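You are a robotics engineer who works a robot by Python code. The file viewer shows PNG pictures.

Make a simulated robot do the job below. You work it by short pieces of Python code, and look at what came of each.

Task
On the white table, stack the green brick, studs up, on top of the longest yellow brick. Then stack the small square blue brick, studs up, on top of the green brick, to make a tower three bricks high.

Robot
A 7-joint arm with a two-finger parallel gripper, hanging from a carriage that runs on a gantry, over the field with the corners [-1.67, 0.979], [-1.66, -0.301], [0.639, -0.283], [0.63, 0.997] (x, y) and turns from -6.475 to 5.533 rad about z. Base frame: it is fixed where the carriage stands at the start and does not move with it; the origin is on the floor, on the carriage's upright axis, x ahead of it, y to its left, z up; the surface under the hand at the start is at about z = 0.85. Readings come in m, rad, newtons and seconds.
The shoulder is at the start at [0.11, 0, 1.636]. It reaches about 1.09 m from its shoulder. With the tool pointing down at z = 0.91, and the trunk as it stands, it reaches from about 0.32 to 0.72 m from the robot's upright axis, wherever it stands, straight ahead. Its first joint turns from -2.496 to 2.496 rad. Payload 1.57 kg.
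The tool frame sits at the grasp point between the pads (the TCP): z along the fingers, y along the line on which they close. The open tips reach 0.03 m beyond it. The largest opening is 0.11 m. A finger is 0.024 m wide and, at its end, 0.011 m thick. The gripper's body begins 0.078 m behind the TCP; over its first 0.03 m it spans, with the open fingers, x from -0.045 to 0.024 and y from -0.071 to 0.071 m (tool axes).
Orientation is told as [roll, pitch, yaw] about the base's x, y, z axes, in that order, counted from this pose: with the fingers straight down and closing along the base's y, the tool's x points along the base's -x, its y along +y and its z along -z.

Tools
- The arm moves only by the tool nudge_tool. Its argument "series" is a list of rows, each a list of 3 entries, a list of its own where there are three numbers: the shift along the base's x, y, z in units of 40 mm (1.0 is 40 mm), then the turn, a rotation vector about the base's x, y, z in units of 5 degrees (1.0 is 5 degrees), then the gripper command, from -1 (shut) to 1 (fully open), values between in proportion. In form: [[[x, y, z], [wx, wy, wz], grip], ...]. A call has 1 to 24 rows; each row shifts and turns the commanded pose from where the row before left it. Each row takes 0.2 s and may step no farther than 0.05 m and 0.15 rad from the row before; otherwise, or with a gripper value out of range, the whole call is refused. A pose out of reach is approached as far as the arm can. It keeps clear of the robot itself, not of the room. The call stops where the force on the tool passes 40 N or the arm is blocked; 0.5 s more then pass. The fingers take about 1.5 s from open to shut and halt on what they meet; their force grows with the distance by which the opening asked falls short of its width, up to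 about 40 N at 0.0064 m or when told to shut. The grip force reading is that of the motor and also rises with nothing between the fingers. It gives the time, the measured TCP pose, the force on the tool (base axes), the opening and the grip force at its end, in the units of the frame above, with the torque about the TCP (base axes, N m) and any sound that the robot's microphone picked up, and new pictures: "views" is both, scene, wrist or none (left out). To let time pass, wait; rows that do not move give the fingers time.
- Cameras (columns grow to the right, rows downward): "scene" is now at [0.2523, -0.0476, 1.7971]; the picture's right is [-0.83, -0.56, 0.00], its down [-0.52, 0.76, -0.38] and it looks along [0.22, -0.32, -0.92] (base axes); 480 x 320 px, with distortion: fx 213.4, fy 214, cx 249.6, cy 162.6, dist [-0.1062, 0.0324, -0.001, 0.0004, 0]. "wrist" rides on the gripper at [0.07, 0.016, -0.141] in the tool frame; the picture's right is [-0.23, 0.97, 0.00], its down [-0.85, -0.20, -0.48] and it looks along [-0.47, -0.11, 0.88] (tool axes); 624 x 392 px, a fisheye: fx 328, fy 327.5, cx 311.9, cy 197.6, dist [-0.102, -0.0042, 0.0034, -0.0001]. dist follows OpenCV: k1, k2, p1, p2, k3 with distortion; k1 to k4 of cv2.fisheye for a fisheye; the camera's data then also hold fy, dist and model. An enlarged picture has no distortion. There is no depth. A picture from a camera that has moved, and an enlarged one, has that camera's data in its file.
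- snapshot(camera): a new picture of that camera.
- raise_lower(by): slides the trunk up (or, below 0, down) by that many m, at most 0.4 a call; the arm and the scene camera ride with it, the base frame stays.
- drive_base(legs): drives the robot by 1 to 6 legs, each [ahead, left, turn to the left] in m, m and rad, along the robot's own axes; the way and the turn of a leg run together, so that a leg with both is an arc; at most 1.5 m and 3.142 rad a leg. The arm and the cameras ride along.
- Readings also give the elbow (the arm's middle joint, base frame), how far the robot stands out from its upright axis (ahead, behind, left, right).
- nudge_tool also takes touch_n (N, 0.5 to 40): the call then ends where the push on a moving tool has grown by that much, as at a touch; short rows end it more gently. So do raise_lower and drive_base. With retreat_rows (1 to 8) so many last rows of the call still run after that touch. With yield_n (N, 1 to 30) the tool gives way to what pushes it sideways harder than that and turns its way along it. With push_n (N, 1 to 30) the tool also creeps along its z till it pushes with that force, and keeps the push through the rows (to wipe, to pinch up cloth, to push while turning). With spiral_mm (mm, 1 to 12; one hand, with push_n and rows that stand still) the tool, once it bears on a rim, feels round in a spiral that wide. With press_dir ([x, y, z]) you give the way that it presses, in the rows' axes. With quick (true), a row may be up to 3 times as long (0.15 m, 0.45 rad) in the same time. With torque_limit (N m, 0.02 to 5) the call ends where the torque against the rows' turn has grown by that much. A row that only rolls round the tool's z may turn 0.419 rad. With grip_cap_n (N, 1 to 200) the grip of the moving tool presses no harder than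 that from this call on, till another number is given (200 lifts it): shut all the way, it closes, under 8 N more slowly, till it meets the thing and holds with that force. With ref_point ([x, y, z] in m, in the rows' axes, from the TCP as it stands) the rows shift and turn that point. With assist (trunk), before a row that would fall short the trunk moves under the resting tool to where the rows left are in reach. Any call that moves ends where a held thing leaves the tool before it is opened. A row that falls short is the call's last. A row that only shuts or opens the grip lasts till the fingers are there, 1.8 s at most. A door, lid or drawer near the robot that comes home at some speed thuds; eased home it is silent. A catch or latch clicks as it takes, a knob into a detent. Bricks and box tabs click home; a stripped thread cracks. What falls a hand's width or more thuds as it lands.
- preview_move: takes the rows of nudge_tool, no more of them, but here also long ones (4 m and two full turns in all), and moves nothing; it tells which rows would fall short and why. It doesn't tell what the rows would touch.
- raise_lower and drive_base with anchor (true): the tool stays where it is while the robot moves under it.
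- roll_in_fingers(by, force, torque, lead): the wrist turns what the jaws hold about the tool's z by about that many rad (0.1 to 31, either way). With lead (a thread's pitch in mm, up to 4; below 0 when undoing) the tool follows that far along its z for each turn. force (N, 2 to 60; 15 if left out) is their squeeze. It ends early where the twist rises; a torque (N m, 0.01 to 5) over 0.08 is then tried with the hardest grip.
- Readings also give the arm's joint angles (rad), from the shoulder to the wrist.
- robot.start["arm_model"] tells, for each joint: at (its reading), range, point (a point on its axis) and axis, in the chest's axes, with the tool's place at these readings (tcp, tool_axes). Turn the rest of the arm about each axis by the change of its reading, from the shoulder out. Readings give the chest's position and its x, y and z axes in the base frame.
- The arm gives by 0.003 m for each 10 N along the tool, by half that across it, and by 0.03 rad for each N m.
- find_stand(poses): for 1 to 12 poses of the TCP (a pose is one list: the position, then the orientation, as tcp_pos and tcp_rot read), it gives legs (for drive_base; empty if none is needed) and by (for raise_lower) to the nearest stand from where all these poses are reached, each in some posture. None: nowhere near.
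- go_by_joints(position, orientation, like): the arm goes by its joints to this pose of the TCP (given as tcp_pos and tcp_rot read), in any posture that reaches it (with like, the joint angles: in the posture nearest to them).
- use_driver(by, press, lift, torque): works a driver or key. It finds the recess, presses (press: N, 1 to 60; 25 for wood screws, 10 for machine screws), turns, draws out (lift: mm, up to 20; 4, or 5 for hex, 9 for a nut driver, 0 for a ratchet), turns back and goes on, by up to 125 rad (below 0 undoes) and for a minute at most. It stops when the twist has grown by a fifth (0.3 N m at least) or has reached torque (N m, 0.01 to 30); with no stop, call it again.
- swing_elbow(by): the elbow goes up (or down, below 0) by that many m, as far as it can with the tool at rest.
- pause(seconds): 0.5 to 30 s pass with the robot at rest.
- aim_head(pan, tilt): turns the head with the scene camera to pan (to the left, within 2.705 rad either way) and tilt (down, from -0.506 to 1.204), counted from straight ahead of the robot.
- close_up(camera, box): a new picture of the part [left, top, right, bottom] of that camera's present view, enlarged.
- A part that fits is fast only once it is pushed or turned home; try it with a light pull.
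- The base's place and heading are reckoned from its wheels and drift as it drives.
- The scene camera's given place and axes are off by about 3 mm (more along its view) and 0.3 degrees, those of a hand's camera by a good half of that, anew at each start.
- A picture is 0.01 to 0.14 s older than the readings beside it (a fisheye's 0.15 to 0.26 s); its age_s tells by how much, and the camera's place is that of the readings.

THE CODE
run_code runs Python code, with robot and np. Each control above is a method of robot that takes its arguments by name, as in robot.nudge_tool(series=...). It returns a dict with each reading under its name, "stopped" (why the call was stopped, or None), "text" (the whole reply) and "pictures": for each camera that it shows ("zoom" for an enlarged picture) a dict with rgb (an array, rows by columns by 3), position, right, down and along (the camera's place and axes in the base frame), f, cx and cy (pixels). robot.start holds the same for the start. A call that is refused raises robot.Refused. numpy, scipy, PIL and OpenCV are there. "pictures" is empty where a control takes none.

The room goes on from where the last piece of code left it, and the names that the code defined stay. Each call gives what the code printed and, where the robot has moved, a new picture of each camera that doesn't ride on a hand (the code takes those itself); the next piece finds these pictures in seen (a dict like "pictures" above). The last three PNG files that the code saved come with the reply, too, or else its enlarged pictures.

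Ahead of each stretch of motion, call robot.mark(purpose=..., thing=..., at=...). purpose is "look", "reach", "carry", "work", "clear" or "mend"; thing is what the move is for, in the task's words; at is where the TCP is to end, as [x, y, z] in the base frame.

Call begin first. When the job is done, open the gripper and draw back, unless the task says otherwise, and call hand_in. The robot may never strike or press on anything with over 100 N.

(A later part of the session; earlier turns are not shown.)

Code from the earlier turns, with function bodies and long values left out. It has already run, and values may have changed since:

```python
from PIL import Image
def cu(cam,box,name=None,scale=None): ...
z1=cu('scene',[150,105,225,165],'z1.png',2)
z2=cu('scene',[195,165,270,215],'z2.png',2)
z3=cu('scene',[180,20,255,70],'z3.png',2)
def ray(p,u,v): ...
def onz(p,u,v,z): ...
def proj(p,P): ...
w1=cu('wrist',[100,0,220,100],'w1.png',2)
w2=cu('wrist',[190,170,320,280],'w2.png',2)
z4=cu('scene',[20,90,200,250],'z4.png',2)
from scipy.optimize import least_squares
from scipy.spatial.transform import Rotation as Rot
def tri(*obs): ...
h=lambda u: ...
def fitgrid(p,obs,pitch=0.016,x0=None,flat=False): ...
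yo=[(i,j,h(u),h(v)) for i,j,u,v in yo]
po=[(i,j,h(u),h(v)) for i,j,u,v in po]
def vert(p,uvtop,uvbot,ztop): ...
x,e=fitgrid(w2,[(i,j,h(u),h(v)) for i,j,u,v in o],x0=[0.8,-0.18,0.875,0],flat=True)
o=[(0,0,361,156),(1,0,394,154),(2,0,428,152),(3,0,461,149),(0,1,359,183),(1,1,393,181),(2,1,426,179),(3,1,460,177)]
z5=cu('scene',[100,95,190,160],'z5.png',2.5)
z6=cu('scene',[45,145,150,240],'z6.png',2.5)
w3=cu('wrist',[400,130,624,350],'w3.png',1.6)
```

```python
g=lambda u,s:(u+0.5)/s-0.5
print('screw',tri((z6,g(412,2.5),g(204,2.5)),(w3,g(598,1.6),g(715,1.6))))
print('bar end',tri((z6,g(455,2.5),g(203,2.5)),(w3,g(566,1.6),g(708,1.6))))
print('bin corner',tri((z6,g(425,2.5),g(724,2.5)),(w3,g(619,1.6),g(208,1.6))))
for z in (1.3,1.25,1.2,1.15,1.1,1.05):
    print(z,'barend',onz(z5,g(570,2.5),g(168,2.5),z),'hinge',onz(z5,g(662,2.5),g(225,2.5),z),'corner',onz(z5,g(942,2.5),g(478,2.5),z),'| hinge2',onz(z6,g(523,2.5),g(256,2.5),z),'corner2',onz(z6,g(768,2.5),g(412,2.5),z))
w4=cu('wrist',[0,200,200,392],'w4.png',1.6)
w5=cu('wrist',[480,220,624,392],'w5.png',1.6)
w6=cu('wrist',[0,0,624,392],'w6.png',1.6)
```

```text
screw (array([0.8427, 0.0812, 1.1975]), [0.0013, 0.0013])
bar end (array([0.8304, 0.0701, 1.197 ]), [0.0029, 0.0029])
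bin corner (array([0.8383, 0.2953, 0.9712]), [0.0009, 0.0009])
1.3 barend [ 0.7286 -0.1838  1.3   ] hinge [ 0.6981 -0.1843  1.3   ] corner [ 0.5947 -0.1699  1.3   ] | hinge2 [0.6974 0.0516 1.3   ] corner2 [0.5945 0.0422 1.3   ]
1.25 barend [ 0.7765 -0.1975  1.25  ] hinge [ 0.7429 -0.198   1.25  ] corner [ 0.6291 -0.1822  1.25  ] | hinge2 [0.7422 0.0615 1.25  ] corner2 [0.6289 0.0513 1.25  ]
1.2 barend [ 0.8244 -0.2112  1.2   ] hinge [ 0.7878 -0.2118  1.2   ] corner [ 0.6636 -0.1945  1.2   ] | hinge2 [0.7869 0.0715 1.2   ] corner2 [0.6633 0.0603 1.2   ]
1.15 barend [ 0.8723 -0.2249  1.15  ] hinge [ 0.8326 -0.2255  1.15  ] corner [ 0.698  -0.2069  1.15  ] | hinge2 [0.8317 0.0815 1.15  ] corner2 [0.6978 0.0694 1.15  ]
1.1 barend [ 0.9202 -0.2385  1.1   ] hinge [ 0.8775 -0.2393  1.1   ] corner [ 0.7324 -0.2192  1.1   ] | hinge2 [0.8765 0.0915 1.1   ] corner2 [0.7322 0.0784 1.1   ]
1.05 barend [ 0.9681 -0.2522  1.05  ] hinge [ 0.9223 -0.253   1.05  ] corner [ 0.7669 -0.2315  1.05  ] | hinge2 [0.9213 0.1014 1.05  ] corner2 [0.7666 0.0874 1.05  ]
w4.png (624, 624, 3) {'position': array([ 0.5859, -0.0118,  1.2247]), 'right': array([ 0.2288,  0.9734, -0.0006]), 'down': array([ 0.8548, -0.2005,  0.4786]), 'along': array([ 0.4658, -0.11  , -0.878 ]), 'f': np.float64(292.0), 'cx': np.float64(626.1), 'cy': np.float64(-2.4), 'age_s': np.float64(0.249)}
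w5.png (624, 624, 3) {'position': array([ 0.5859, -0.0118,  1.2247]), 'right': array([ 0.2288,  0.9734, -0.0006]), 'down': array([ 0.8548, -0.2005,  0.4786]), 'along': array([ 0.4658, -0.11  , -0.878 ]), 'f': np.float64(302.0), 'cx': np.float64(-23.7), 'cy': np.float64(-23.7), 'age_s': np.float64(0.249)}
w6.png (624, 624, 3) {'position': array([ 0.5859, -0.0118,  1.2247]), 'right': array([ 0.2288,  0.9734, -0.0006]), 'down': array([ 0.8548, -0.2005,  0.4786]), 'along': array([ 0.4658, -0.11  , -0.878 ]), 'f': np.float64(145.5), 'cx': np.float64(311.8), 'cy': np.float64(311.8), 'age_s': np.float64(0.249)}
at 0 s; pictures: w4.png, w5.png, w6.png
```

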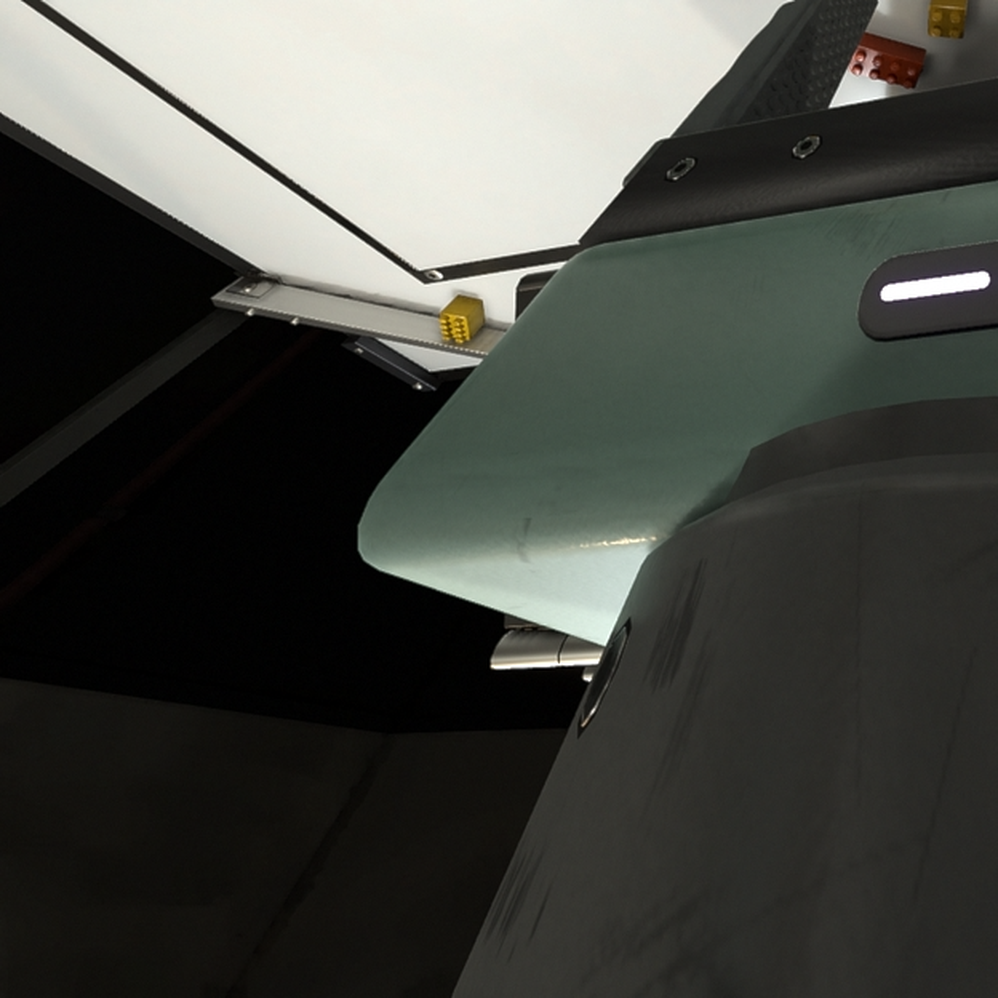

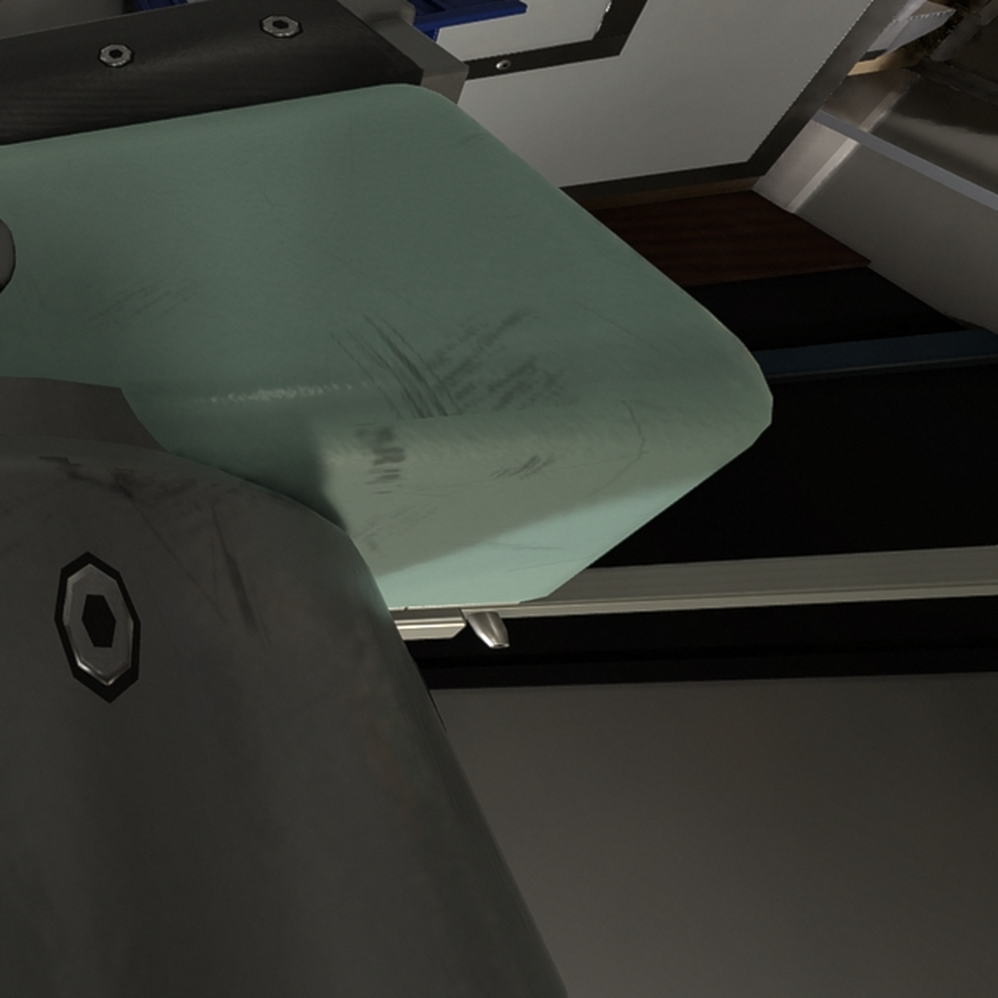

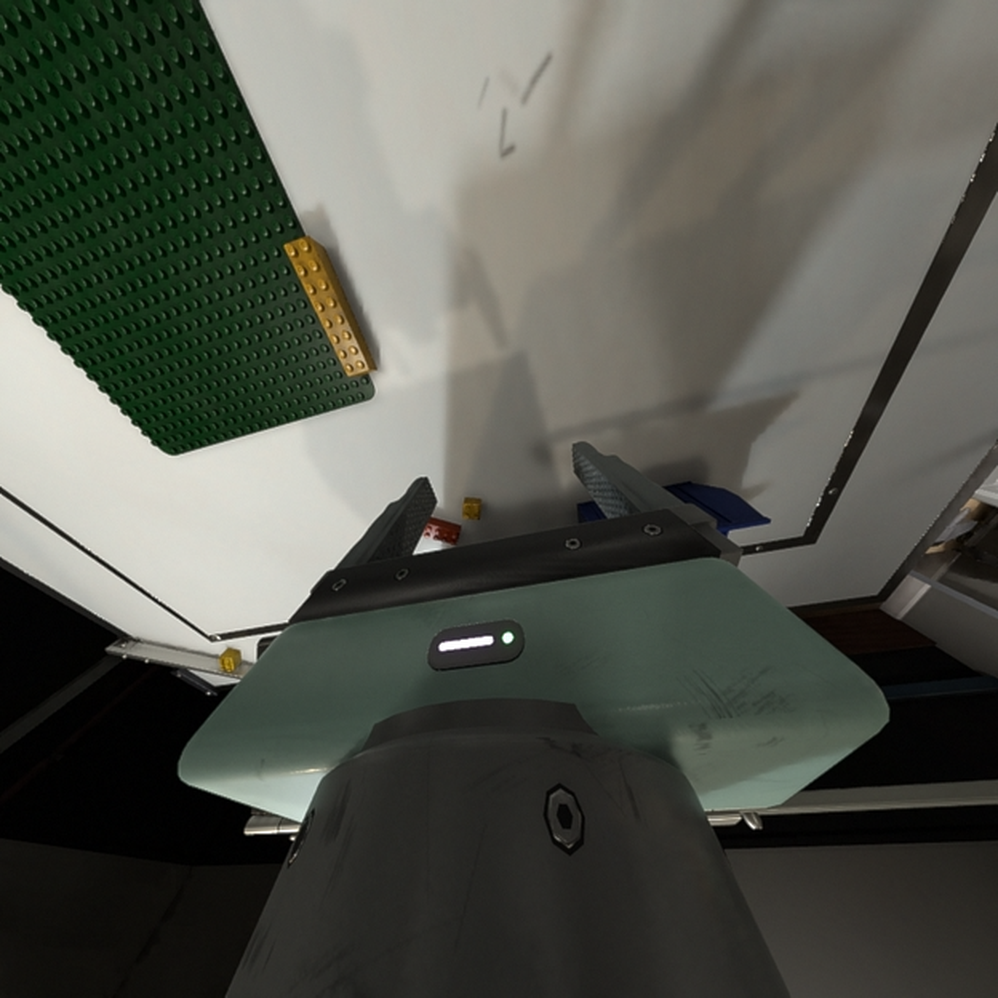

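```python
print('hinge end',tri((z5,g(662,2.5),g(225,2.5)),(w4,g(494,1.6),g(660,1.6))))
print('flap corner',tri((z5,g(942,2.5),g(480,2.5)),(w4,g(521,1.6),g(279,1.6))))
print('yellow far',tri((z3,h(444),h(349)),(w4,g(467,1.6),g(320,1.6))))
print('rail screw 2',onz(z4,h(101),h(518),1.197), onz(z4,h(0),h(620),1.19))
AM=robot.start['arm_model']
q0=np.array(AM['at']);PT=np.array(AM['point']);AX=np.array(AM['axis']);RG=np.array(AM['range'])
def fk(q):
    R=np.eye(3);t=np.zeros(3);pts=[]
    for i in range(7):
        pts.append(R@PT[i]+t)
        Ri=Rot.from_rotvec(AX[i]*(q[i]-q0[i])).as_matrix()
        t=R@(PT[i]-Ri@PT[i])+t;R=R@Ri
    return R@np.array(AM['tcp'])+t,R@np.array(AM['tool_axes']).T,np.array(pts)
print(fk(q0)); print(fk(np.zeros(7)))
```

```text
hinge end (array([ 0.7872, -0.2134,  1.1981]), [0.0022, 0.0022])
flap corner (array([ 0.7088, -0.2114,  1.1303]), [0.002, 0.002])
yellow far (array([ 1.0977, -0.8888,  0.8737]), [0.0001, 0.0001])
rail screw 2 [0.8409 0.2743 1.197 ] [0.8422 0.3595 1.19  ]
(array([ 0.6558, -0.0284, -0.4665]), array([[-1.    ,  0.0005, -0.0001],
       [ 0.0005,  1.    ,  0.0001],
       [ 0.0001,  0.0001, -1.    ]]), array([[ 0.11  ,  0.    ,  0.085 ],
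       [ 0.145 ,  0.0194, -0.1232],
       [ 0.2236,  0.0233, -0.2205],
       [ 0.4463, -0.0759, -0.2287],
       [ 0.5024, -0.0632, -0.1981],
       [ 0.6558, -0.0284, -0.2335],
       [ 0.6558, -0.0284, -0.2935]]))
(array([ 0.1589, -0.0346, -0.8796]), array([[-1.    , -0.0001,  0.0004],
       [-0.0001,  1.    ,  0.0001],
       [-0.0004,  0.0001, -1.    ]]), array([[ 0.11  ,  0.    ,  0.085 ],
       [ 0.15  , -0.    , -0.1232],
       [ 0.15  , -0.0348, -0.2434],
       [ 0.2638, -0.0347, -0.4592],
       [ 0.2638, -0.0347, -0.5243],
       [ 0.1587, -0.0346, -0.6466],
       [ 0.1588, -0.0346, -0.7066]]))
at 0 s; pictures: none, as the robot has not moved
```

```python
CH=[(0,'z',0.085)]+[(1,'y',0.0651)]*3+[(2,'x',0.0651)]*2+[(3,'y',0.0651)]*4+[(4,'z',0.0593),(5,'y',0.0651),(5,'y',0.0651),(5,'y',0.06),(6,'z',0.173)]
def Rm(a,t):
    c,s=np.cos(t),np.sin(t)
    return np.array({'x':[[1,0,0],[0,c,-s],[0,s,c]],'y':[[c,0,s],[0,1,0],[-s,0,c]],'z':[[c,-s,0],[s,c,0],[0,0,1]]}[a])
T0=np.diag([-1.,1,-1])
def fk(q,st=(0,0,0,0)):
    R=Rm('z',st[3]);p=np.array(st[:3],float)+R@np.array([0.11,0,0.085]);pts=[];Rs=[]
    for j,a,L in CH:
        pts.append(p);R=R@Rm(a,-q[j]);Rs.append(R);p=p-R[:,2]*L
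    return p,R@T0,np.array(pts),Rs
p,R,pts,_=fk(q0);print(p,R,pts)
def ik(P,Rt,st,qi,w=1e-3,qref=None):
    qref=qi if qref is None else qref
    mult=np.array([1,3,2,4,1,3,1])
    def res(q):
        p,R,_,_=fk(q,st)
        return np.r_[p-P,0.3*Rot.from_matrix(R@Rt.T).as_rotvec(),w*(q-qref)*mult]
    r=least_squares(res,np.clip(qi,RG[:,0]+1e-4,RG[:,1]-1e-4),bounds=(RG[:,0],RG[:,1]))
    return r.x,np.linalg.norm(r.fun[:6])
for cz in (1.5487,1.60,1.65):
    for z in (0.888,0.94,1.0):
        ok=[]
        for r in np.arange(0.0,0.7,0.025):
            q,e=ik(np.array([0.11+r,0,z]),T0,(0,0,cz,0),np.array([0,0.0,0.05,0.4,0,-0.4,0]),w=1e-4)
            if e<5e-4: ok.append(round(r,3))
        print(cz,z,ok[0],ok[-1],len(ok))
r=robot.preview_move(series=[[[-3,-4,-3],[0,0,0],1]]);print(r)
```

```text
[ 0.6555 -0.0285 -0.4663] [[-1.      0.0008 -0.0003]
 [ 0.0008  1.      0.    ]
 [ 0.0003  0.     -1.    ]] [[ 0.11    0.      0.085 ]
 [ 0.11    0.      0.    ]
 [ 0.1218  0.0066 -0.0637]
 [ 0.145   0.0194 -0.1232]
 [ 0.1784  0.038  -0.1758]
 [ 0.2235  0.0233 -0.2204]
 [ 0.2664 -0.0202 -0.243 ]
 [ 0.3217 -0.0532 -0.2523]
 [ 0.3837 -0.0725 -0.2473]
 [ 0.446  -0.0759 -0.2286]
 [ 0.502  -0.0632 -0.198 ]
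 [ 0.5531 -0.0517 -0.1702]
 [ 0.6153 -0.0376 -0.183 ]
 [ 0.6556 -0.0285 -0.2333]
 [ 0.6556 -0.0285 -0.2933]]
1.5487 0.888 0.175 0.6 18
1.5487 0.94 0.25 0.625 16
1.5487 1.0 0.3 0.65 15
1.6 0.888 0.0 0.575 24
1.6 0.94 0.175 0.6 18
1.6 1.0 0.25 0.625 16
1.65 0.888 0.0 0.525 22
1.65 0.94 0.0 0.575 24
1.65 1.0 0.2 0.6 17
{'stopped': None, 'text': 'every row is in reach', 'every row is in reach': '', 'pictures': {}}
at 0 s; pictures: scene
```

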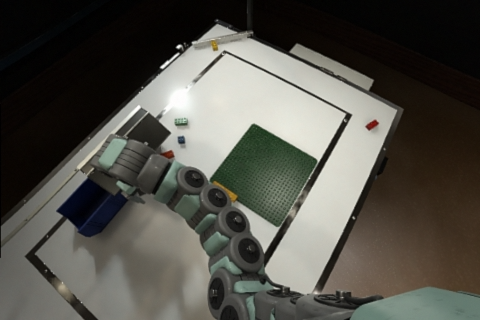

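```python
from scipy.optimize import minimize
mult=np.array([1,3,2,4,1,3,1])
ys=np.linspace(-0.215,0.072,30)
OB=np.array([[x,y,z] for y in ys for x,z in list(zip(np.linspace(0.707,0.787,10),np.linspace(1.128,1.2,10)))+[(x,z) for x in np.linspace(0.787,0.855,7) for z in (1.175,1.205)]]+[[0.84,y,1.19] for y in np.linspace(0.07,0.6,30)])
def clear(q,st):
    p,R,pts,_=fk(q,st)
    pts=np.vstack([pts,(pts[1:]+pts[:-1])/2])
    return np.min(np.linalg.norm(pts[:,None]-OB[None],axis=2))
def RT(yaw): return Rm('z',yaw)@T0
def bestmargin(P,yaw,st,qi):
    def eq(x):
        p,R,_,_=fk(x[:7],st);return np.r_[p-P,0.3*Rot.from_matrix(R@RT(yaw).T).as_rotvec()]
    iq=lambda x:np.r_[(x[:7]-RG[:,0])*mult-x[7],(RG[:,1]-x[:7])*mult-x[7]]
    r=minimize(lambda x:-x[7],np.r_[qi,0],constraints=[{'type':'eq','fun':eq},{'type':'ineq','fun':iq}],method='SLSQP',options={'maxiter':60})
    return r.x[7],r.x[:7]
KEY=[('gUp',[0.889,-0.361,0.98],0.675),('g',[0.889,-0.361,0.888],0.675),('gUp',[0.88,-0.361,0.95],0.675),('yUp',[0.481,-0.192,0.95],0.012),('y',[0.481,-0.192,0.912],0.012),('yUp',[0.481,-0.192,0.97],0.012),('bUp',[0.816,-0.282,0.94],0.8),('b',[0.816,-0.282,0.888],0.8),('yUp2',[0.481,-0.192,0.99],0.012)]
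for st in [(0.28,-0.28,1.63,-0.3),(0.25,-0.28,1.61,-0.3),(0.27,-0.28,1.62,-0.6),(0.30,-0.28,1.62,-1.0)]:
    print(st,'tcp after drive',fk(q0,st)[0])
    q=np.clip(q0,RG[:,0],RG[:,1]);p,R,_,_=fk(q,st);yaw=st[3]
    for n,P,y in KEY:
        for t in np.linspace(0,1,7)[1:]:
            q,e=ik(p+(np.array(P)-p)*t,RT(yaw+(y-yaw)*t),st,q)
        p=np.array(P);yaw=y
        m,qb=bestmargin(p,y,st,q)
        print('  ',n,np.round(q,2),'err %.4f clear %.3f bestmargin %.2f'%(e,clear(q,st),m))
```

```text
(0.28, -0.28, 1.63, -0.3) tcp after drive [ 0.8978 -0.5009  1.1637]
   gUp [-0.73  0.14  0.41  0.28  0.73 -0.55 -0.55] err 0.0000 clear 0.150 bestmargin 0.40
   g [-0.68  0.19  0.28  0.16  0.47 -0.44 -0.74] err 0.0000 clear 0.142 bestmargin 0.72
   gUp [-0.73  0.13  0.37  0.27  0.68 -0.53 -0.58] err 0.0000 clear 0.148 bestmargin 0.47
   yUp [-1.07 -0.21  0.27  0.64  0.45 -0.61  1.22] err 0.0000 clear 0.226 bestmargin 0.07
   y [-1.23 -0.21  0.25  0.59  0.4  -0.56  1.26] err 0.0000 clear 0.226 bestmargin 0.27
   yUp [-1.03 -0.17  0.63  0.65  0.98 -0.51  1.65] err 0.0075 clear 0.223 bestmargin -0.06
   bUp [-1.07  0.02  0.53  0.31  1.05 -0.49 -0.3 ] err 0.0000 clear 0.067 bestmargin 0.43
   b [-1.12  0.04  0.45  0.26  0.93 -0.45 -0.41] err 0.0000 clear 0.077 bestmargin 0.58
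   yUp2 [-1.02 -0.16  0.63  0.65  1.04 -0.53  1.65] err 0.0238 clear 0.215 bestmargin -0.16
(0.25, -0.28, 1.61, -0.3) tcp after drive [ 0.8678 -0.5009  1.1437]
   gUp [-0.72  0.18  0.38  0.26  0.64 -0.56 -0.62] err 0.0000 clear 0.150 bestmargin 0.39
   g [-0.61  0.23  0.24  0.14  0.37 -0.44 -0.78] err 0.0000 clear 0.137 bestmargin 0.74
   gUp [-0.7   0.17  0.35  0.24  0.6  -0.54 -0.64] err 0.0000 clear 0.147 bestmargin 0.47
   yUp [-0.89 -0.16  0.55  0.65  0.91 -0.55  1.43] err 0.0001 clear 0.226 bestmargin 0.01
   y [-1.13 -0.18  0.5   0.59  0.81 -0.52  1.47] err 0.0000 clear 0.226 bestmargin 0.21
   yUp [-0.9  -0.14  0.63  0.65  1.07 -0.53  1.53] err 0.0144 clear 0.218 bestmargin -0.11
   bUp [-1.03  0.06  0.51  0.3   0.98 -0.52 -0.38] err 0.0000 clear 0.067 bestmargin 0.40
   b [-1.06  0.08  0.44  0.24  0.85 -0.47 -0.49] err 0.0000 clear 0.076 bestmargin 0.55
   yUp2 [-0.9  -0.12  0.63  0.65  1.14 -0.55  1.53] err 0.0292 clear 0.209 bestmargin -0.20
(0.27, -0.28, 1.62, -0.6) tcp after drive [ 0.7949 -0.6736  1.1537]
   gUp [-1.04  0.17  0.36  0.27  0.61 -0.56 -0.56] err 0.0000 clear 0.150 bestmargin 0.41
   g [-0.95  0.23  0.22  0.14  0.35 -0.44 -0.72] err 0.0000 clear 0.144 bestmargin 0.76
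   gUp [-1.02  0.17  0.33  0.25  0.56 -0.54 -0.58] err 0.0000 clear 0.148 bestmargin 0.48
   yUp [-1.41 -0.18  0.21  0.63  0.39 -0.64  1.16] err 0.0000 clear 0.226 bestmargin 0.12
   y [-1.51 -0.17  0.2   0.59  0.35 -0.59  1.18] err 0.0000 clear 0.226 bestmargin 0.31
   yUp [-1.32 -0.15  0.53  0.65  0.93 -0.58  1.56] err 0.0001 clear 0.226 bestmargin 0.01
   bUp [-1.38  0.06  0.49  0.3   0.95 -0.51 -0.33] err 0.0000 clear 0.067 bestmargin 0.43
   b [-1.41  0.08  0.42  0.24  0.81 -0.47 -0.44] err 0.0000 clear 0.076 bestmargin 0.58
   yUp2 [-1.34 -0.12  0.63  0.65  1.12 -0.55  1.67] err 0.0129 clear 0.221 bestmargin -0.10
(0.3, -0.28, 1.62, -1.0) tcp after drive [ 0.6302 -0.847   1.1537]
   gUp [-1.45  0.17  0.33  0.27  0.57 -0.57 -0.51] err 0.0000 clear 0.150 bestmargin 0.41
   g [-1.37  0.23  0.2   0.14  0.33 -0.44 -0.66] err 0.0000 clear 0.147 bestmargin 0.76
   gUp [-1.44  0.17  0.3   0.26  0.52 -0.54 -0.53] err 0.0000 clear 0.148 bestmargin 0.48
   yUp [-1.94 -0.15  0.15  0.62  0.29 -0.66  1.18] err 0.0000 clear 0.226 bestmargin 0.19
   y [-2.   -0.15  0.14  0.57  0.26 -0.61  1.18] err 0.0000 clear 0.226 bestmargin 0.35
   yUp [-1.89 -0.15  0.19  0.64  0.38 -0.68  1.22] err 0.0000 clear 0.227 bestmargin 0.10
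   bUp [-1.55  0.1   0.3   0.34  0.58 -0.57 -0.36] err 0.0000 clear 0.067 bestmargin 0.43
   b [-1.58  0.11  0.26  0.28  0.49 -0.5  -0.44] err 0.0000 clear 0.077 bestmargin 0.58
   yUp2 [-1.83 -0.11  0.61  0.65  1.11 -0.56  1.75] err 0.0002 clear 0.229 bestmargin 0.00
at 0 s; pictures: none, as the robot has not moved
```

```python
robot.mark(purpose='reach',thing='green brick',at=[0.912,-0.446,1.0845])
r=robot.drive_base(legs=[[0.012,-0.20,-0.22],[0.298,-0.012,0.0]])
print(r['text'])
w=robot.snapshot(camera='wrist')['pictures']['wrist']
Image.fromarray(w['rgb']).resize((1248,784),Image.LANCZOS).save('wrist1.png')
s=robot.snapshot(camera='scene')['pictures']['scene']
Image.fromarray(s['rgb']).resize((1440,960),Image.LANCZOS).save('scene1.png')
```

```text
clock: 3.4
tcp_pos: [0.9226, -0.4438, 1.0844]
tcp_rot: [-0.001, 0.0, -0.216]
force: [0.1, 0.5, 0.4]
ft_torque: [0.01, 0.01, 0.02]
grip_width: 0.11
grip_force: 0.0
joint angles: [-0.508, 0.209, 0.564, 0.323, 0.976, -0.686, 0.223]
elbow: [0.7096, -0.4478, 1.322]
trunk travel left (down, up): [-0.489, 0.106]
robot x, y, heading: [0.2867, -0.2739, -0.217]
stands out: [0.716, 0.14, 0.122, 0.15]
chest position: [0.2901, -0.2765, 1.5509]
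chest axes: [[0.9768, -0.214, -0.0001], [0.214, 0.9768, 0.0], [0.0001, 0.0, 1.0]]
head pan, tilt: [-0.974, 1.178]
at 3 s; pictures: scene, wrist1.png, scene1.png
```

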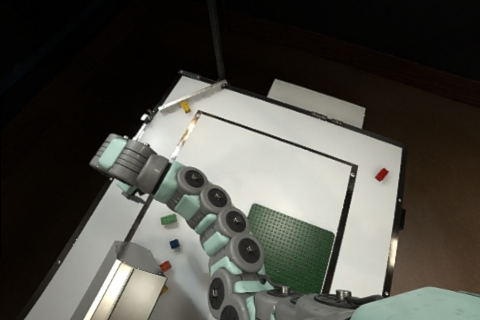

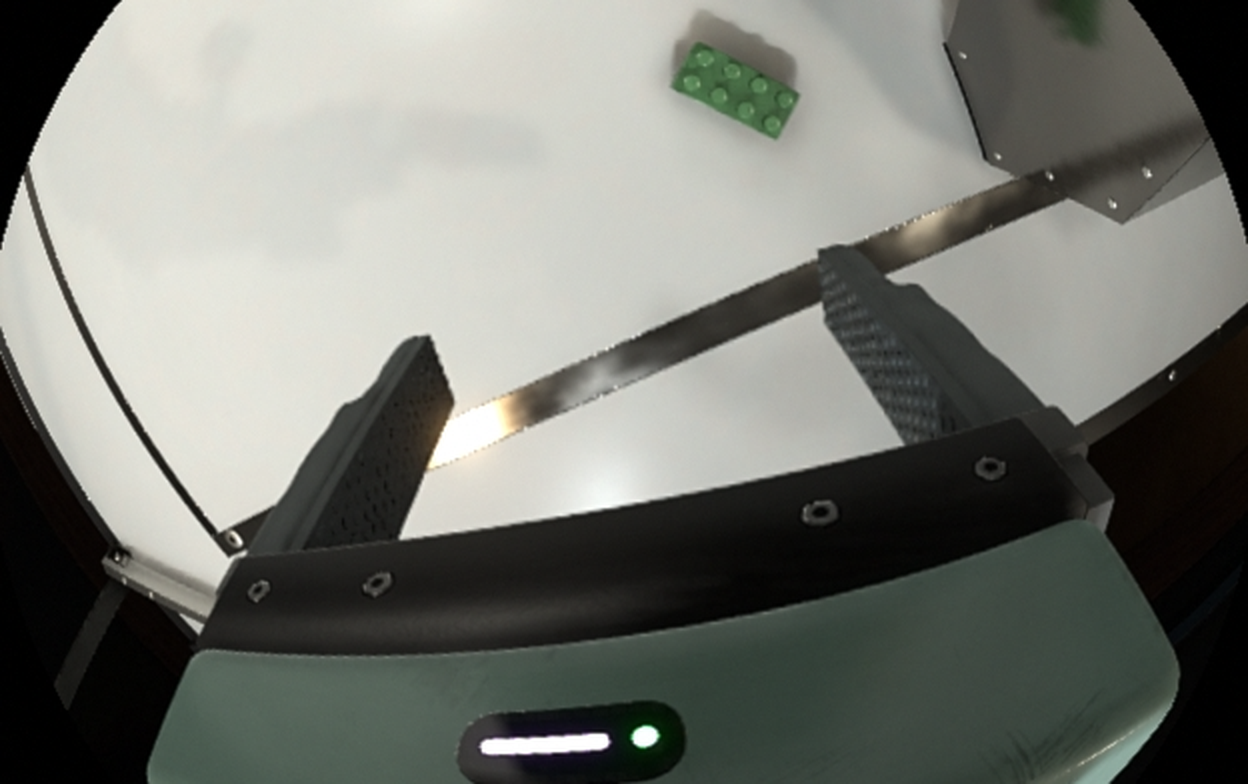

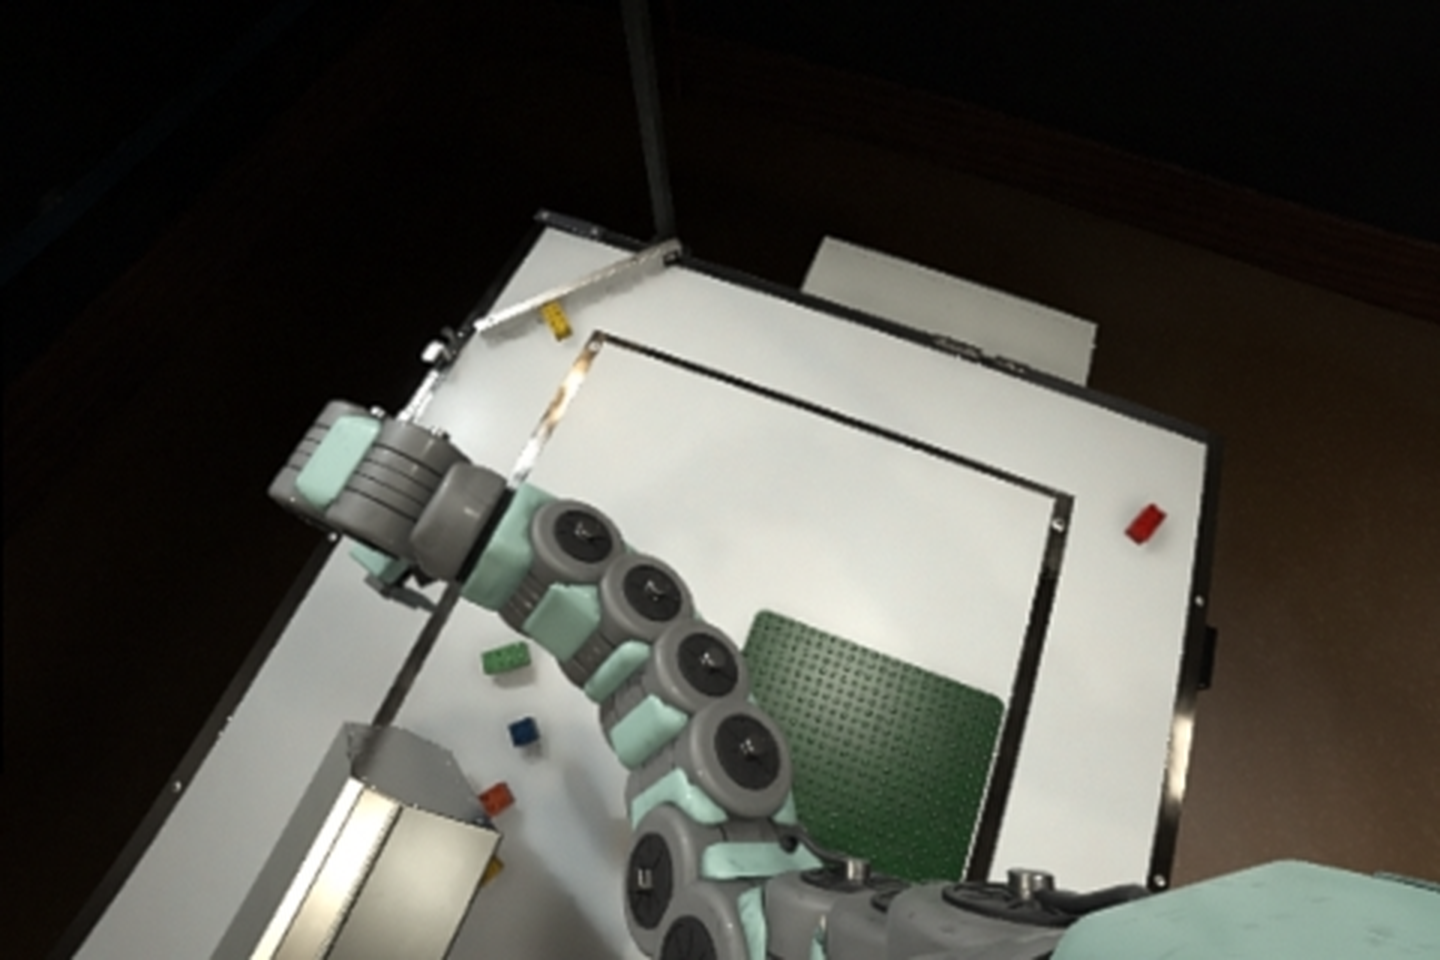

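```python
s1,wr1=s,w
a1=cu('scene',[95,225,200,300],'a1.png',2.5)
a2=cu('wrist',[400,0,624,150],'a2.png',1.6)
a3=cu('wrist',[325,5,410,85],'a3.png',1.6)
```

```text
a1.png (320, 480, 3) {'position': array([ 0.5253, -0.3762,  1.797 ]), 'right': array([-0.9281, -0.3723,  0.0001]), 'down': array([-0.344 ,  0.8574, -0.3829]), 'along': array([ 0.1425, -0.3554, -0.9238]), 'f': np.float64(794.2), 'cx': np.float64(646.5), 'cy': np.float64(-235.3), 'age_s': np.float64(0.075)}
a2.png (624, 624, 3) {'position': array([ 0.8585, -0.4126,  1.2244]), 'right': array([ 0.4295,  0.9031, -0.0013]), 'down': array([ 0.7934, -0.3767,  0.4782]), 'along': array([ 0.4313, -0.2064, -0.8783]), 'f': np.float64(313.1), 'cx': np.float64(-47.7), 'cy': np.float64(671.3), 'age_s': np.float64(0.232)}
a3.png (624, 624, 3) {'position': array([ 0.8585, -0.4126,  1.2244]), 'right': array([ 0.4295,  0.9031, -0.0013]), 'down': array([ 0.7934, -0.3767,  0.4782]), 'along': array([ 0.4313, -0.2064, -0.8783]), 'f': np.float64(1644.9), 'cx': np.float64(-33.5), 'cy': np.float64(1221.2), 'age_s': np.float64(0.232)}
at 3 s; pictures: a1.png, a2.png, a3.png
```

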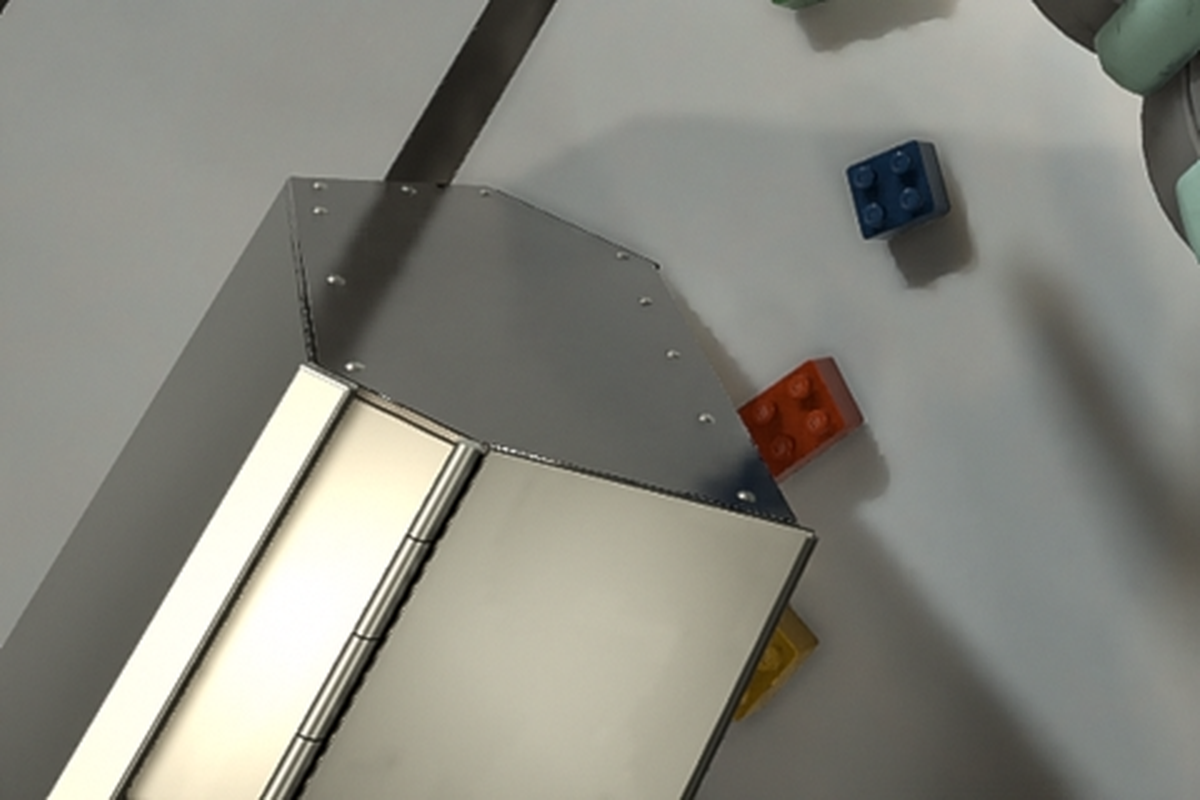

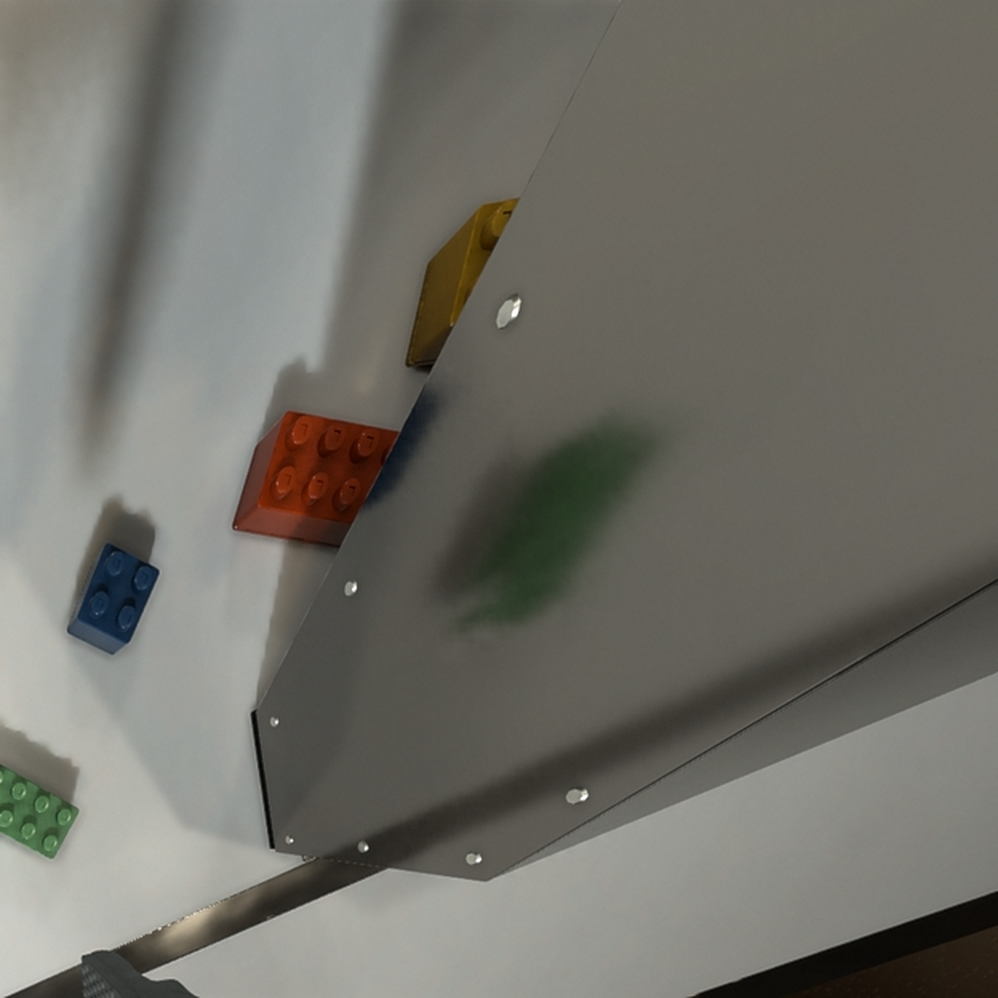

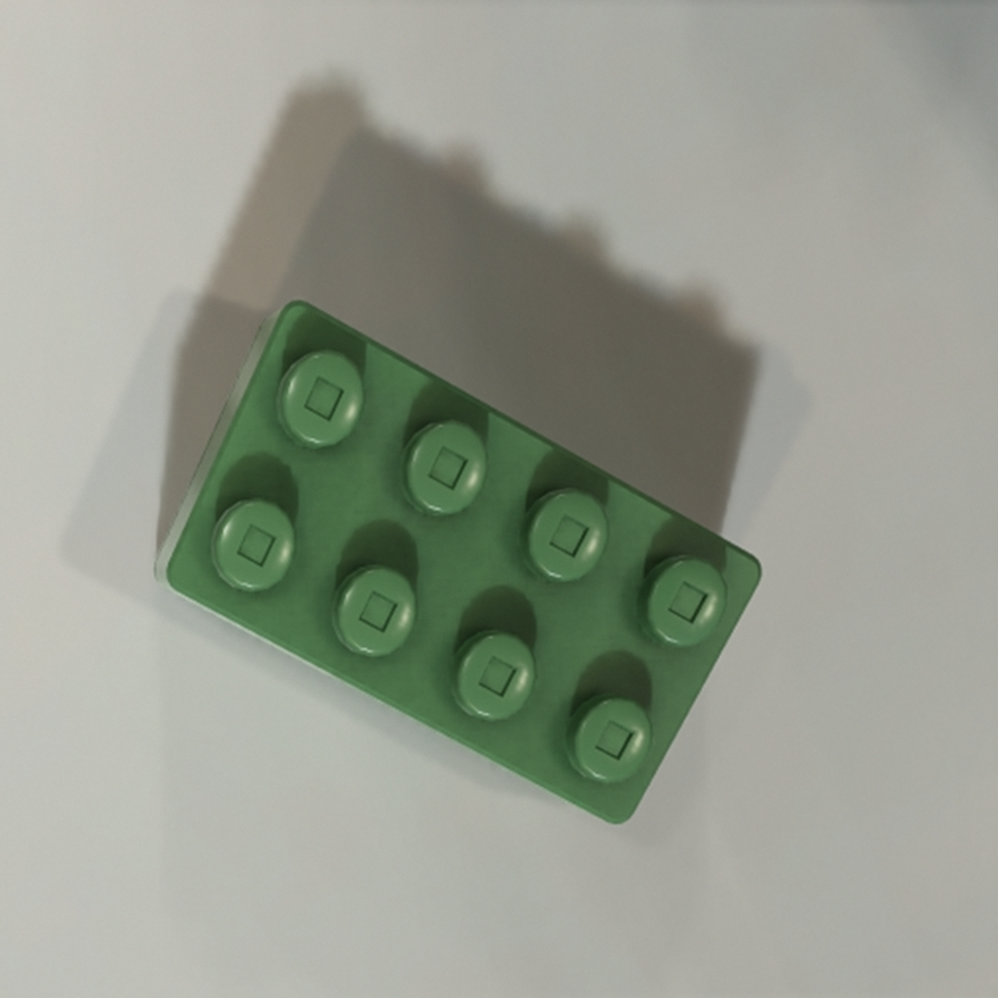

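```python
G=lambda p,u,v,s:(p,g(u,s),g(v,s))
for n,A,B in [('foot front',(660,266),(257,711)),('foot back',(490,187),(274,849)),('back corner',(290,178),(487,881)),('blue stud',(864,176),(98,602)),('red stud',(801,385),(283,483))]:
    print(n,tri(G(a1,*A,2.5),G(a2,*B,1.6)))
def ony(p,u,v,y):
    o,d=ray(p,u,v);return o+d*(y-o[1])/d[1]
print('lid corner',tri(G(a1,815,535,2.5),G(z5,942,478,2.5)),'hinge',tri(G(a1,470,443,2.5),G(z5,662,225,2.5)))
for uv in [(660,266),(700,345),(750,440),(795,522),(315,360),(290,178)]: print(uv,ony(*G(a1,*uv,2.5),-0.21))
o=[(0,0,323,398),(1,0,448,467),(2,0,569,535),(3,0,688,600),(0,1,255,545),(1,1,378,610),(2,1,497,676),(3,1,614,740)]
x,e=fitgrid(a3,[(i-1.5,0.5-j,g(u,1.6),g(v,1.6)) for i,j,u,v in o],x0=[0.89,-0.36,0.88,0.67],flat=True);print('green',x,e)
o=[(0,0,114,563),(1,0,143,577),(0,1,98,602),(1,1,127,615)]
print([onz(*G(a2,u,v,1.6),x[2]) for i,j,u,v in o])
print([onz(*G(a1,u,v,2.5),x[2]) for u,v in [(864,176),(900,160),(873,214),(910,198)]])
a4=cu('scene',[80,120,190,215],'a4.png',2.5)
```

```text
foot front (array([ 0.9027, -0.2125,  0.8611]), [0.003, 0.003])
foot back (array([ 0.9877, -0.212 ,  0.8599]), [0.0046, 0.0046])
back corner (array([ 0.9903, -0.21  ,  1.0001]), [0.0032, 0.0032])
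blue stud (array([ 0.8224, -0.2895,  0.901 ]), [0.0112, 0.0112])
red stud (array([ 0.8143, -0.2005,  0.8843]), [0.0039, 0.0039])
lid corner (array([ 0.7146, -0.2122,  1.1268]), [0.0006, 0.0006]) hinge (array([ 0.7932, -0.2131,  1.1946]), [0.0005, 0.0005])
(660, 266) [ 0.9067 -0.21    0.8578]
(700, 345) [ 0.8358 -0.21    0.9603]
(750, 440) [ 0.7702 -0.21    1.0537]
(795, 522) [ 0.7254 -0.21    1.1164]
(315, 360) [ 0.8528 -0.21    1.1796]
(290, 178) [ 0.9929 -0.21    1.002 ]
green [ 0.889  -0.3606  0.8826  0.6916] 0.3165443692537362
[array([ 0.8046, -0.2824,  0.8826]), array([ 0.8159, -0.2706,  0.8826]), array([ 0.8154, -0.2937,  0.8826]), array([ 0.8268, -0.2816,  0.8826])]
[array([ 0.8345, -0.2776,  0.8826]), array([ 0.8234, -0.289 ,  0.8826]), array([ 0.8233, -0.2658,  0.8826]), array([ 0.8118, -0.2772,  0.8826])]
a4.png (320, 480, 3) {'position': array([ 0.5253, -0.3762,  1.797 ]), 'right': array([-0.9281, -0.3723,  0.0001]), 'down': array([-0.344 ,  0.8574, -0.3829]), 'along': array([ 0.1425, -0.3554, -0.9238]), 'f': np.float64(674.6), 'cx': np.float64(621.7), 'cy': np.float64(142.6), 'age_s': np.float64(0.075)}
at 3 s; pictures: a4.png
```

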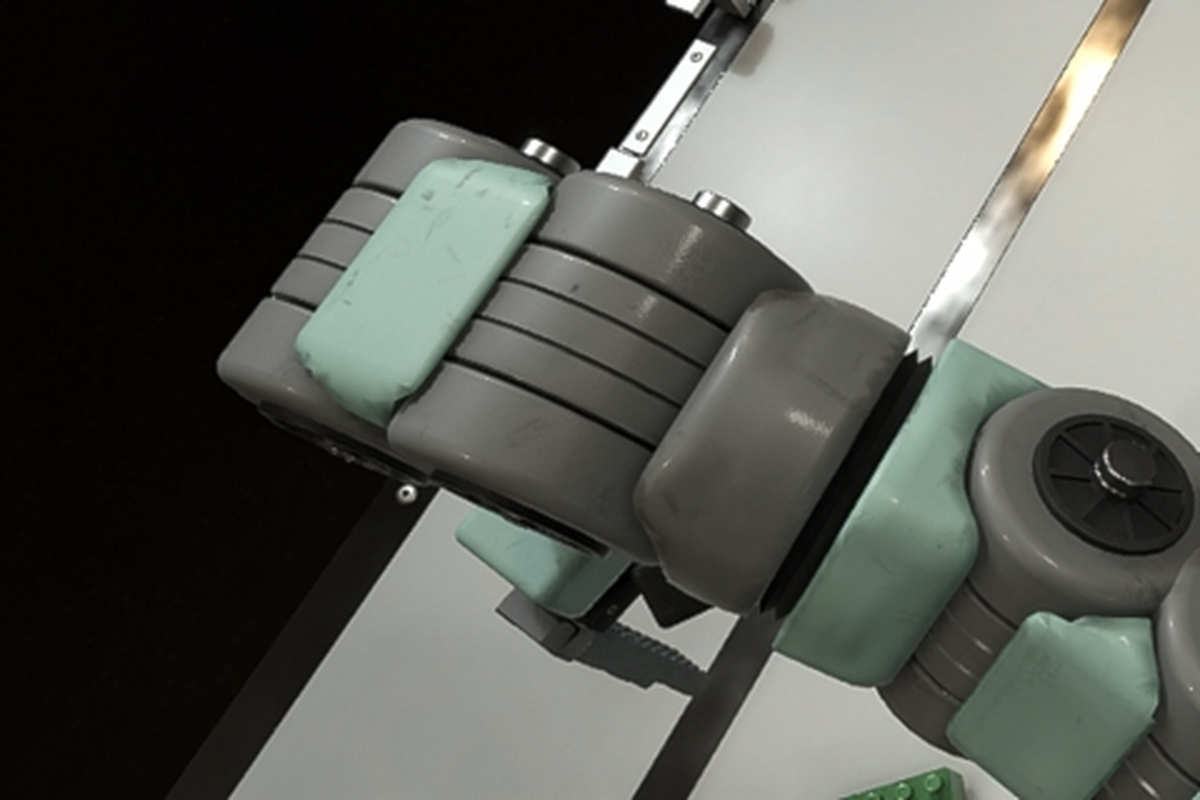

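```python
def state(r):
    global CUR
    CUR=r
    P=np.array(r['tcp_pos']);R=Rot.from_euler('xyz',r['tcp_rot']).as_matrix()@T0
    return P,R
def stand(r):
    c=r['chest position'];a=r['chest axes'][0];return (c[0],c[1],c[2],np.arctan2(a[1],a[0]))
Ps,Rs=np.array(robot.start['tcp_pos']),T0
def ontoolx(p,u,v,P,R,x):
    o,d=ray(p,u,v);o=R.T@(o-P);d=R.T@d;return o+d*(x-o[0])/d[0]
for uv in [(295,622),(728,560),(180,765),(888,705),(275,815),(775,805),(330,572),(675,508),(372,728),(575,706)]:
    print(uv,ontoolx(*G(w6,*uv,1.6),Ps,Rs,0.024))
P,R=state(r)
def ontooly(p,u,v,P,R,y):
    o,d=ray(p,u,v);o=R.T@(o-P);d=R.T@d;return o+d*(y-o[1])/d[1]
for uv in [(457,537),(568,613),(497,608),(565,660)]: print(uv,ontooly(*G(a4,*uv,2.5),P,R,0.068))
def RL(yaw,lean): return Rm('z',yaw)@Rm('y',-lean)@T0   # lean>0: hand's top toward the camera side
def bestmargin(P,Rt,st,qi):
    def eq(x):
        p,R,_,_=fk(x[:7],st);return np.r_[p-P,0.3*Rot.from_matrix(R@Rt.T).as_rotvec()]
    iq=lambda x:np.r_[(x[:7]-RG[:,0])*mult-x[7],(RG[:,1]-x[:7])*mult-x[7]]
    r=minimize(lambda x:-x[7],np.r_[qi,0],constraints=[{'type':'eq','fun':eq},{'type':'ineq','fun':iq}],method='SLSQP',options={'maxiter':60})
    return r.x[7],r.x[:7]
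st=list(stand(r));st[2]=1.652
qy=np.array([-1.23,-0.21,0.25,0.59,0.4,-0.56,1.26])
print('green',bestmargin(np.array([0.889,-0.3606,0.888]),RL(0.69,0),st,np.array([-0.68,0.19,0.28,0.16,0.47,-0.44,-0.74])))
for xc in (0.481,0.513):
  for yaw,lean in [(0,0),(0,0.26),(np.pi/2,0.26),(-np.pi/2,0.26),(np.pi,0.26)]:
    print(xc,round(yaw,2),lean,[ (z,round(bestmargin(np.array([xc,-0.192,z]),RL(yaw,lean),st,qy-np.r_[np.zeros(6),yaw])[0],2)) for z in (0.912,0.936,0.96,0.98)])
```

```text
(295, 622) [ 0.024  -0.0517 -0.1006]
(728, 560) [ 0.024   0.0556 -0.1028]
(180, 765) [ 0.024  -0.0512 -0.1269]
(888, 705) [ 0.024   0.054  -0.1273]
(275, 815) [ 0.024  -0.0265 -0.1328]
(775, 805) [ 0.024   0.0351 -0.1341]
(330, 572) [ 0.024  -0.0544 -0.0819]
(675, 508) [ 0.024   0.0579 -0.082 ]
(372, 728) [ 0.024  -0.0161 -0.1245]
(575, 706) [ 0.024   0.0171 -0.1244]
(457, 537) [-0.062   0.068  -0.0709]
(568, 613) [-0.0184  0.068  -0.0463]
(497, 608) [ 0.0202  0.068  -0.1416]
(565, 660) [ 0.051   0.068  -0.1381]
green (np.float64(0.7840166525923472), array([-0.519 ,  0.188 ,  0.2363,  0.1533,  0.4163, -0.4193, -0.7886]))
0.481 0 0 [(0.912, np.float64(0.35)), (0.936, np.float64(0.23)), (0.96, np.float64(0.09)), (0.98, np.float64(-0.04))]
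0.481 0 0.26 [(0.912, np.float64(0.4)), (0.936, np.float64(0.28)), (0.96, np.float64(0.14)), (0.98, np.float64(0.02))]
0.481 1.57 0.26 [(0.912, np.float64(0.38)), (0.936, np.float64(0.25)), (0.96, np.float64(0.12)), (0.98, np.float64(-0.02))]
0.481 -1.57 0.26 [(0.912, np.float64(0.09)), (0.936, np.float64(0.01)), (0.96, np.float64(-0.05)), (0.98, np.float64(-0.1))]
0.481 3.14 0.26 [(0.912, np.float64(0.49)), (0.936, np.float64(0.39)), (0.96, np.float64(0.28)), (0.98, np.float64(0.18))]
0.513 0 0 [(0.912, np.float64(0.39)), (0.936, np.float64(0.27)), (0.96, np.float64(0.14)), (0.98, np.float64(0.03))]
0.513 0 0.26 [(0.912, np.float64(0.34)), (0.936, np.float64(0.29)), (0.96, np.float64(0.16)), (0.98, np.float64(0.04))]
0.513 1.57 0.26 [(0.912, np.float64(0.42)), (0.936, np.float64(0.3)), (0.96, np.float64(0.17)), (0.98, np.float64(0.05))]
0.513 -1.57 0.26 [(0.912, np.float64(0.11)), (0.936, np.float64(0.04)), (0.96, np.float64(-0.01)), (0.98, np.float64(-0.06))]
0.513 3.14 0.26 [(0.912, np.float64(0.47)), (0.936, np.float64(0.4)), (0.96, np.float64(0.34)), (0.98, np.float64(0.25))]
at 3 s; pictures: none, as the robot has not moved
```

```python
robot.mark(purpose='reach',thing='green brick',at=[0.9226,-0.4438,1.0844])
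r=robot.raise_lower(by=0.10,anchor=True);print(r['text'])
P,R=state(r)
def row(P0,R0,P1,R1,grip):
    return [list(map(float,(np.array(P1)-P0)/0.04)),list(map(float,Rot.from_matrix(R1@R0.T).as_rotvec()/np.radians(5))),float(grip)]
def gw(wd): return 2*wd/0.11-1
def prev(P,R,wps):
    rows=[]
    for P1,R1 in wps:
        rows.append(row(P,R,P1,R1,0));P,R=np.array(P1),R1
    return robot.preview_move(series=rows)['text']
print(prev(P,R,[([0.889,-0.3606,0.94],RL(0.69,0)),([0.889,-0.3606,0.886],RL(0.69,0)),([0.87,-0.36,0.94],RL(0.69,0)),([0.70,-0.32,0.945],RL(0.35,0)),([0.481,-0.192,0.94],RL(0.012,0)),([0.481,-0.192,0.905],RL(0.012,0)),([0.481,-0.192,0.95],RL(0.012,0)),([0.75,-0.32,0.945],RL(0.8,0.26)),([0.816,-0.282,0.888],RL(0.8,0.26)),([0.77,-0.32,0.95],RL(0.8,0.26)),([0.481,-0.192,0.955],RL(0.012,0.26)),([0.481,-0.192,0.93],RL(0.012,0.26))]))
```

```text
clock: 5.6
tcp_pos: [0.923, -0.4441, 1.0839]
tcp_rot: [-0.001, 0.0, -0.216]
force: [-0.8, -0.5, 0.6]
ft_torque: [0.0, -0.06, -0.01]
grip_width: 0.11
grip_force: 0.1
joint angles: [-0.578, 0.183, 0.503, 0.26, 0.827, -0.597, 0.124]
elbow: [0.7047, -0.4253, 1.367]
trunk travel left (down, up): [-0.589, 0.006]
robot x, y, heading: [0.2872, -0.274, -0.217]
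stands out: [0.713, 0.14, 0.124, 0.128]
chest position: [0.2884, -0.276, 1.6522]
chest axes: [[0.9768, -0.2139, 0.0], [0.2139, 0.9768, 0.0], [0.0, 0.0, 1.0]]
head pan, tilt: [-0.974, 1.178]
every row is in reach
at 6 s; pictures: scene
```

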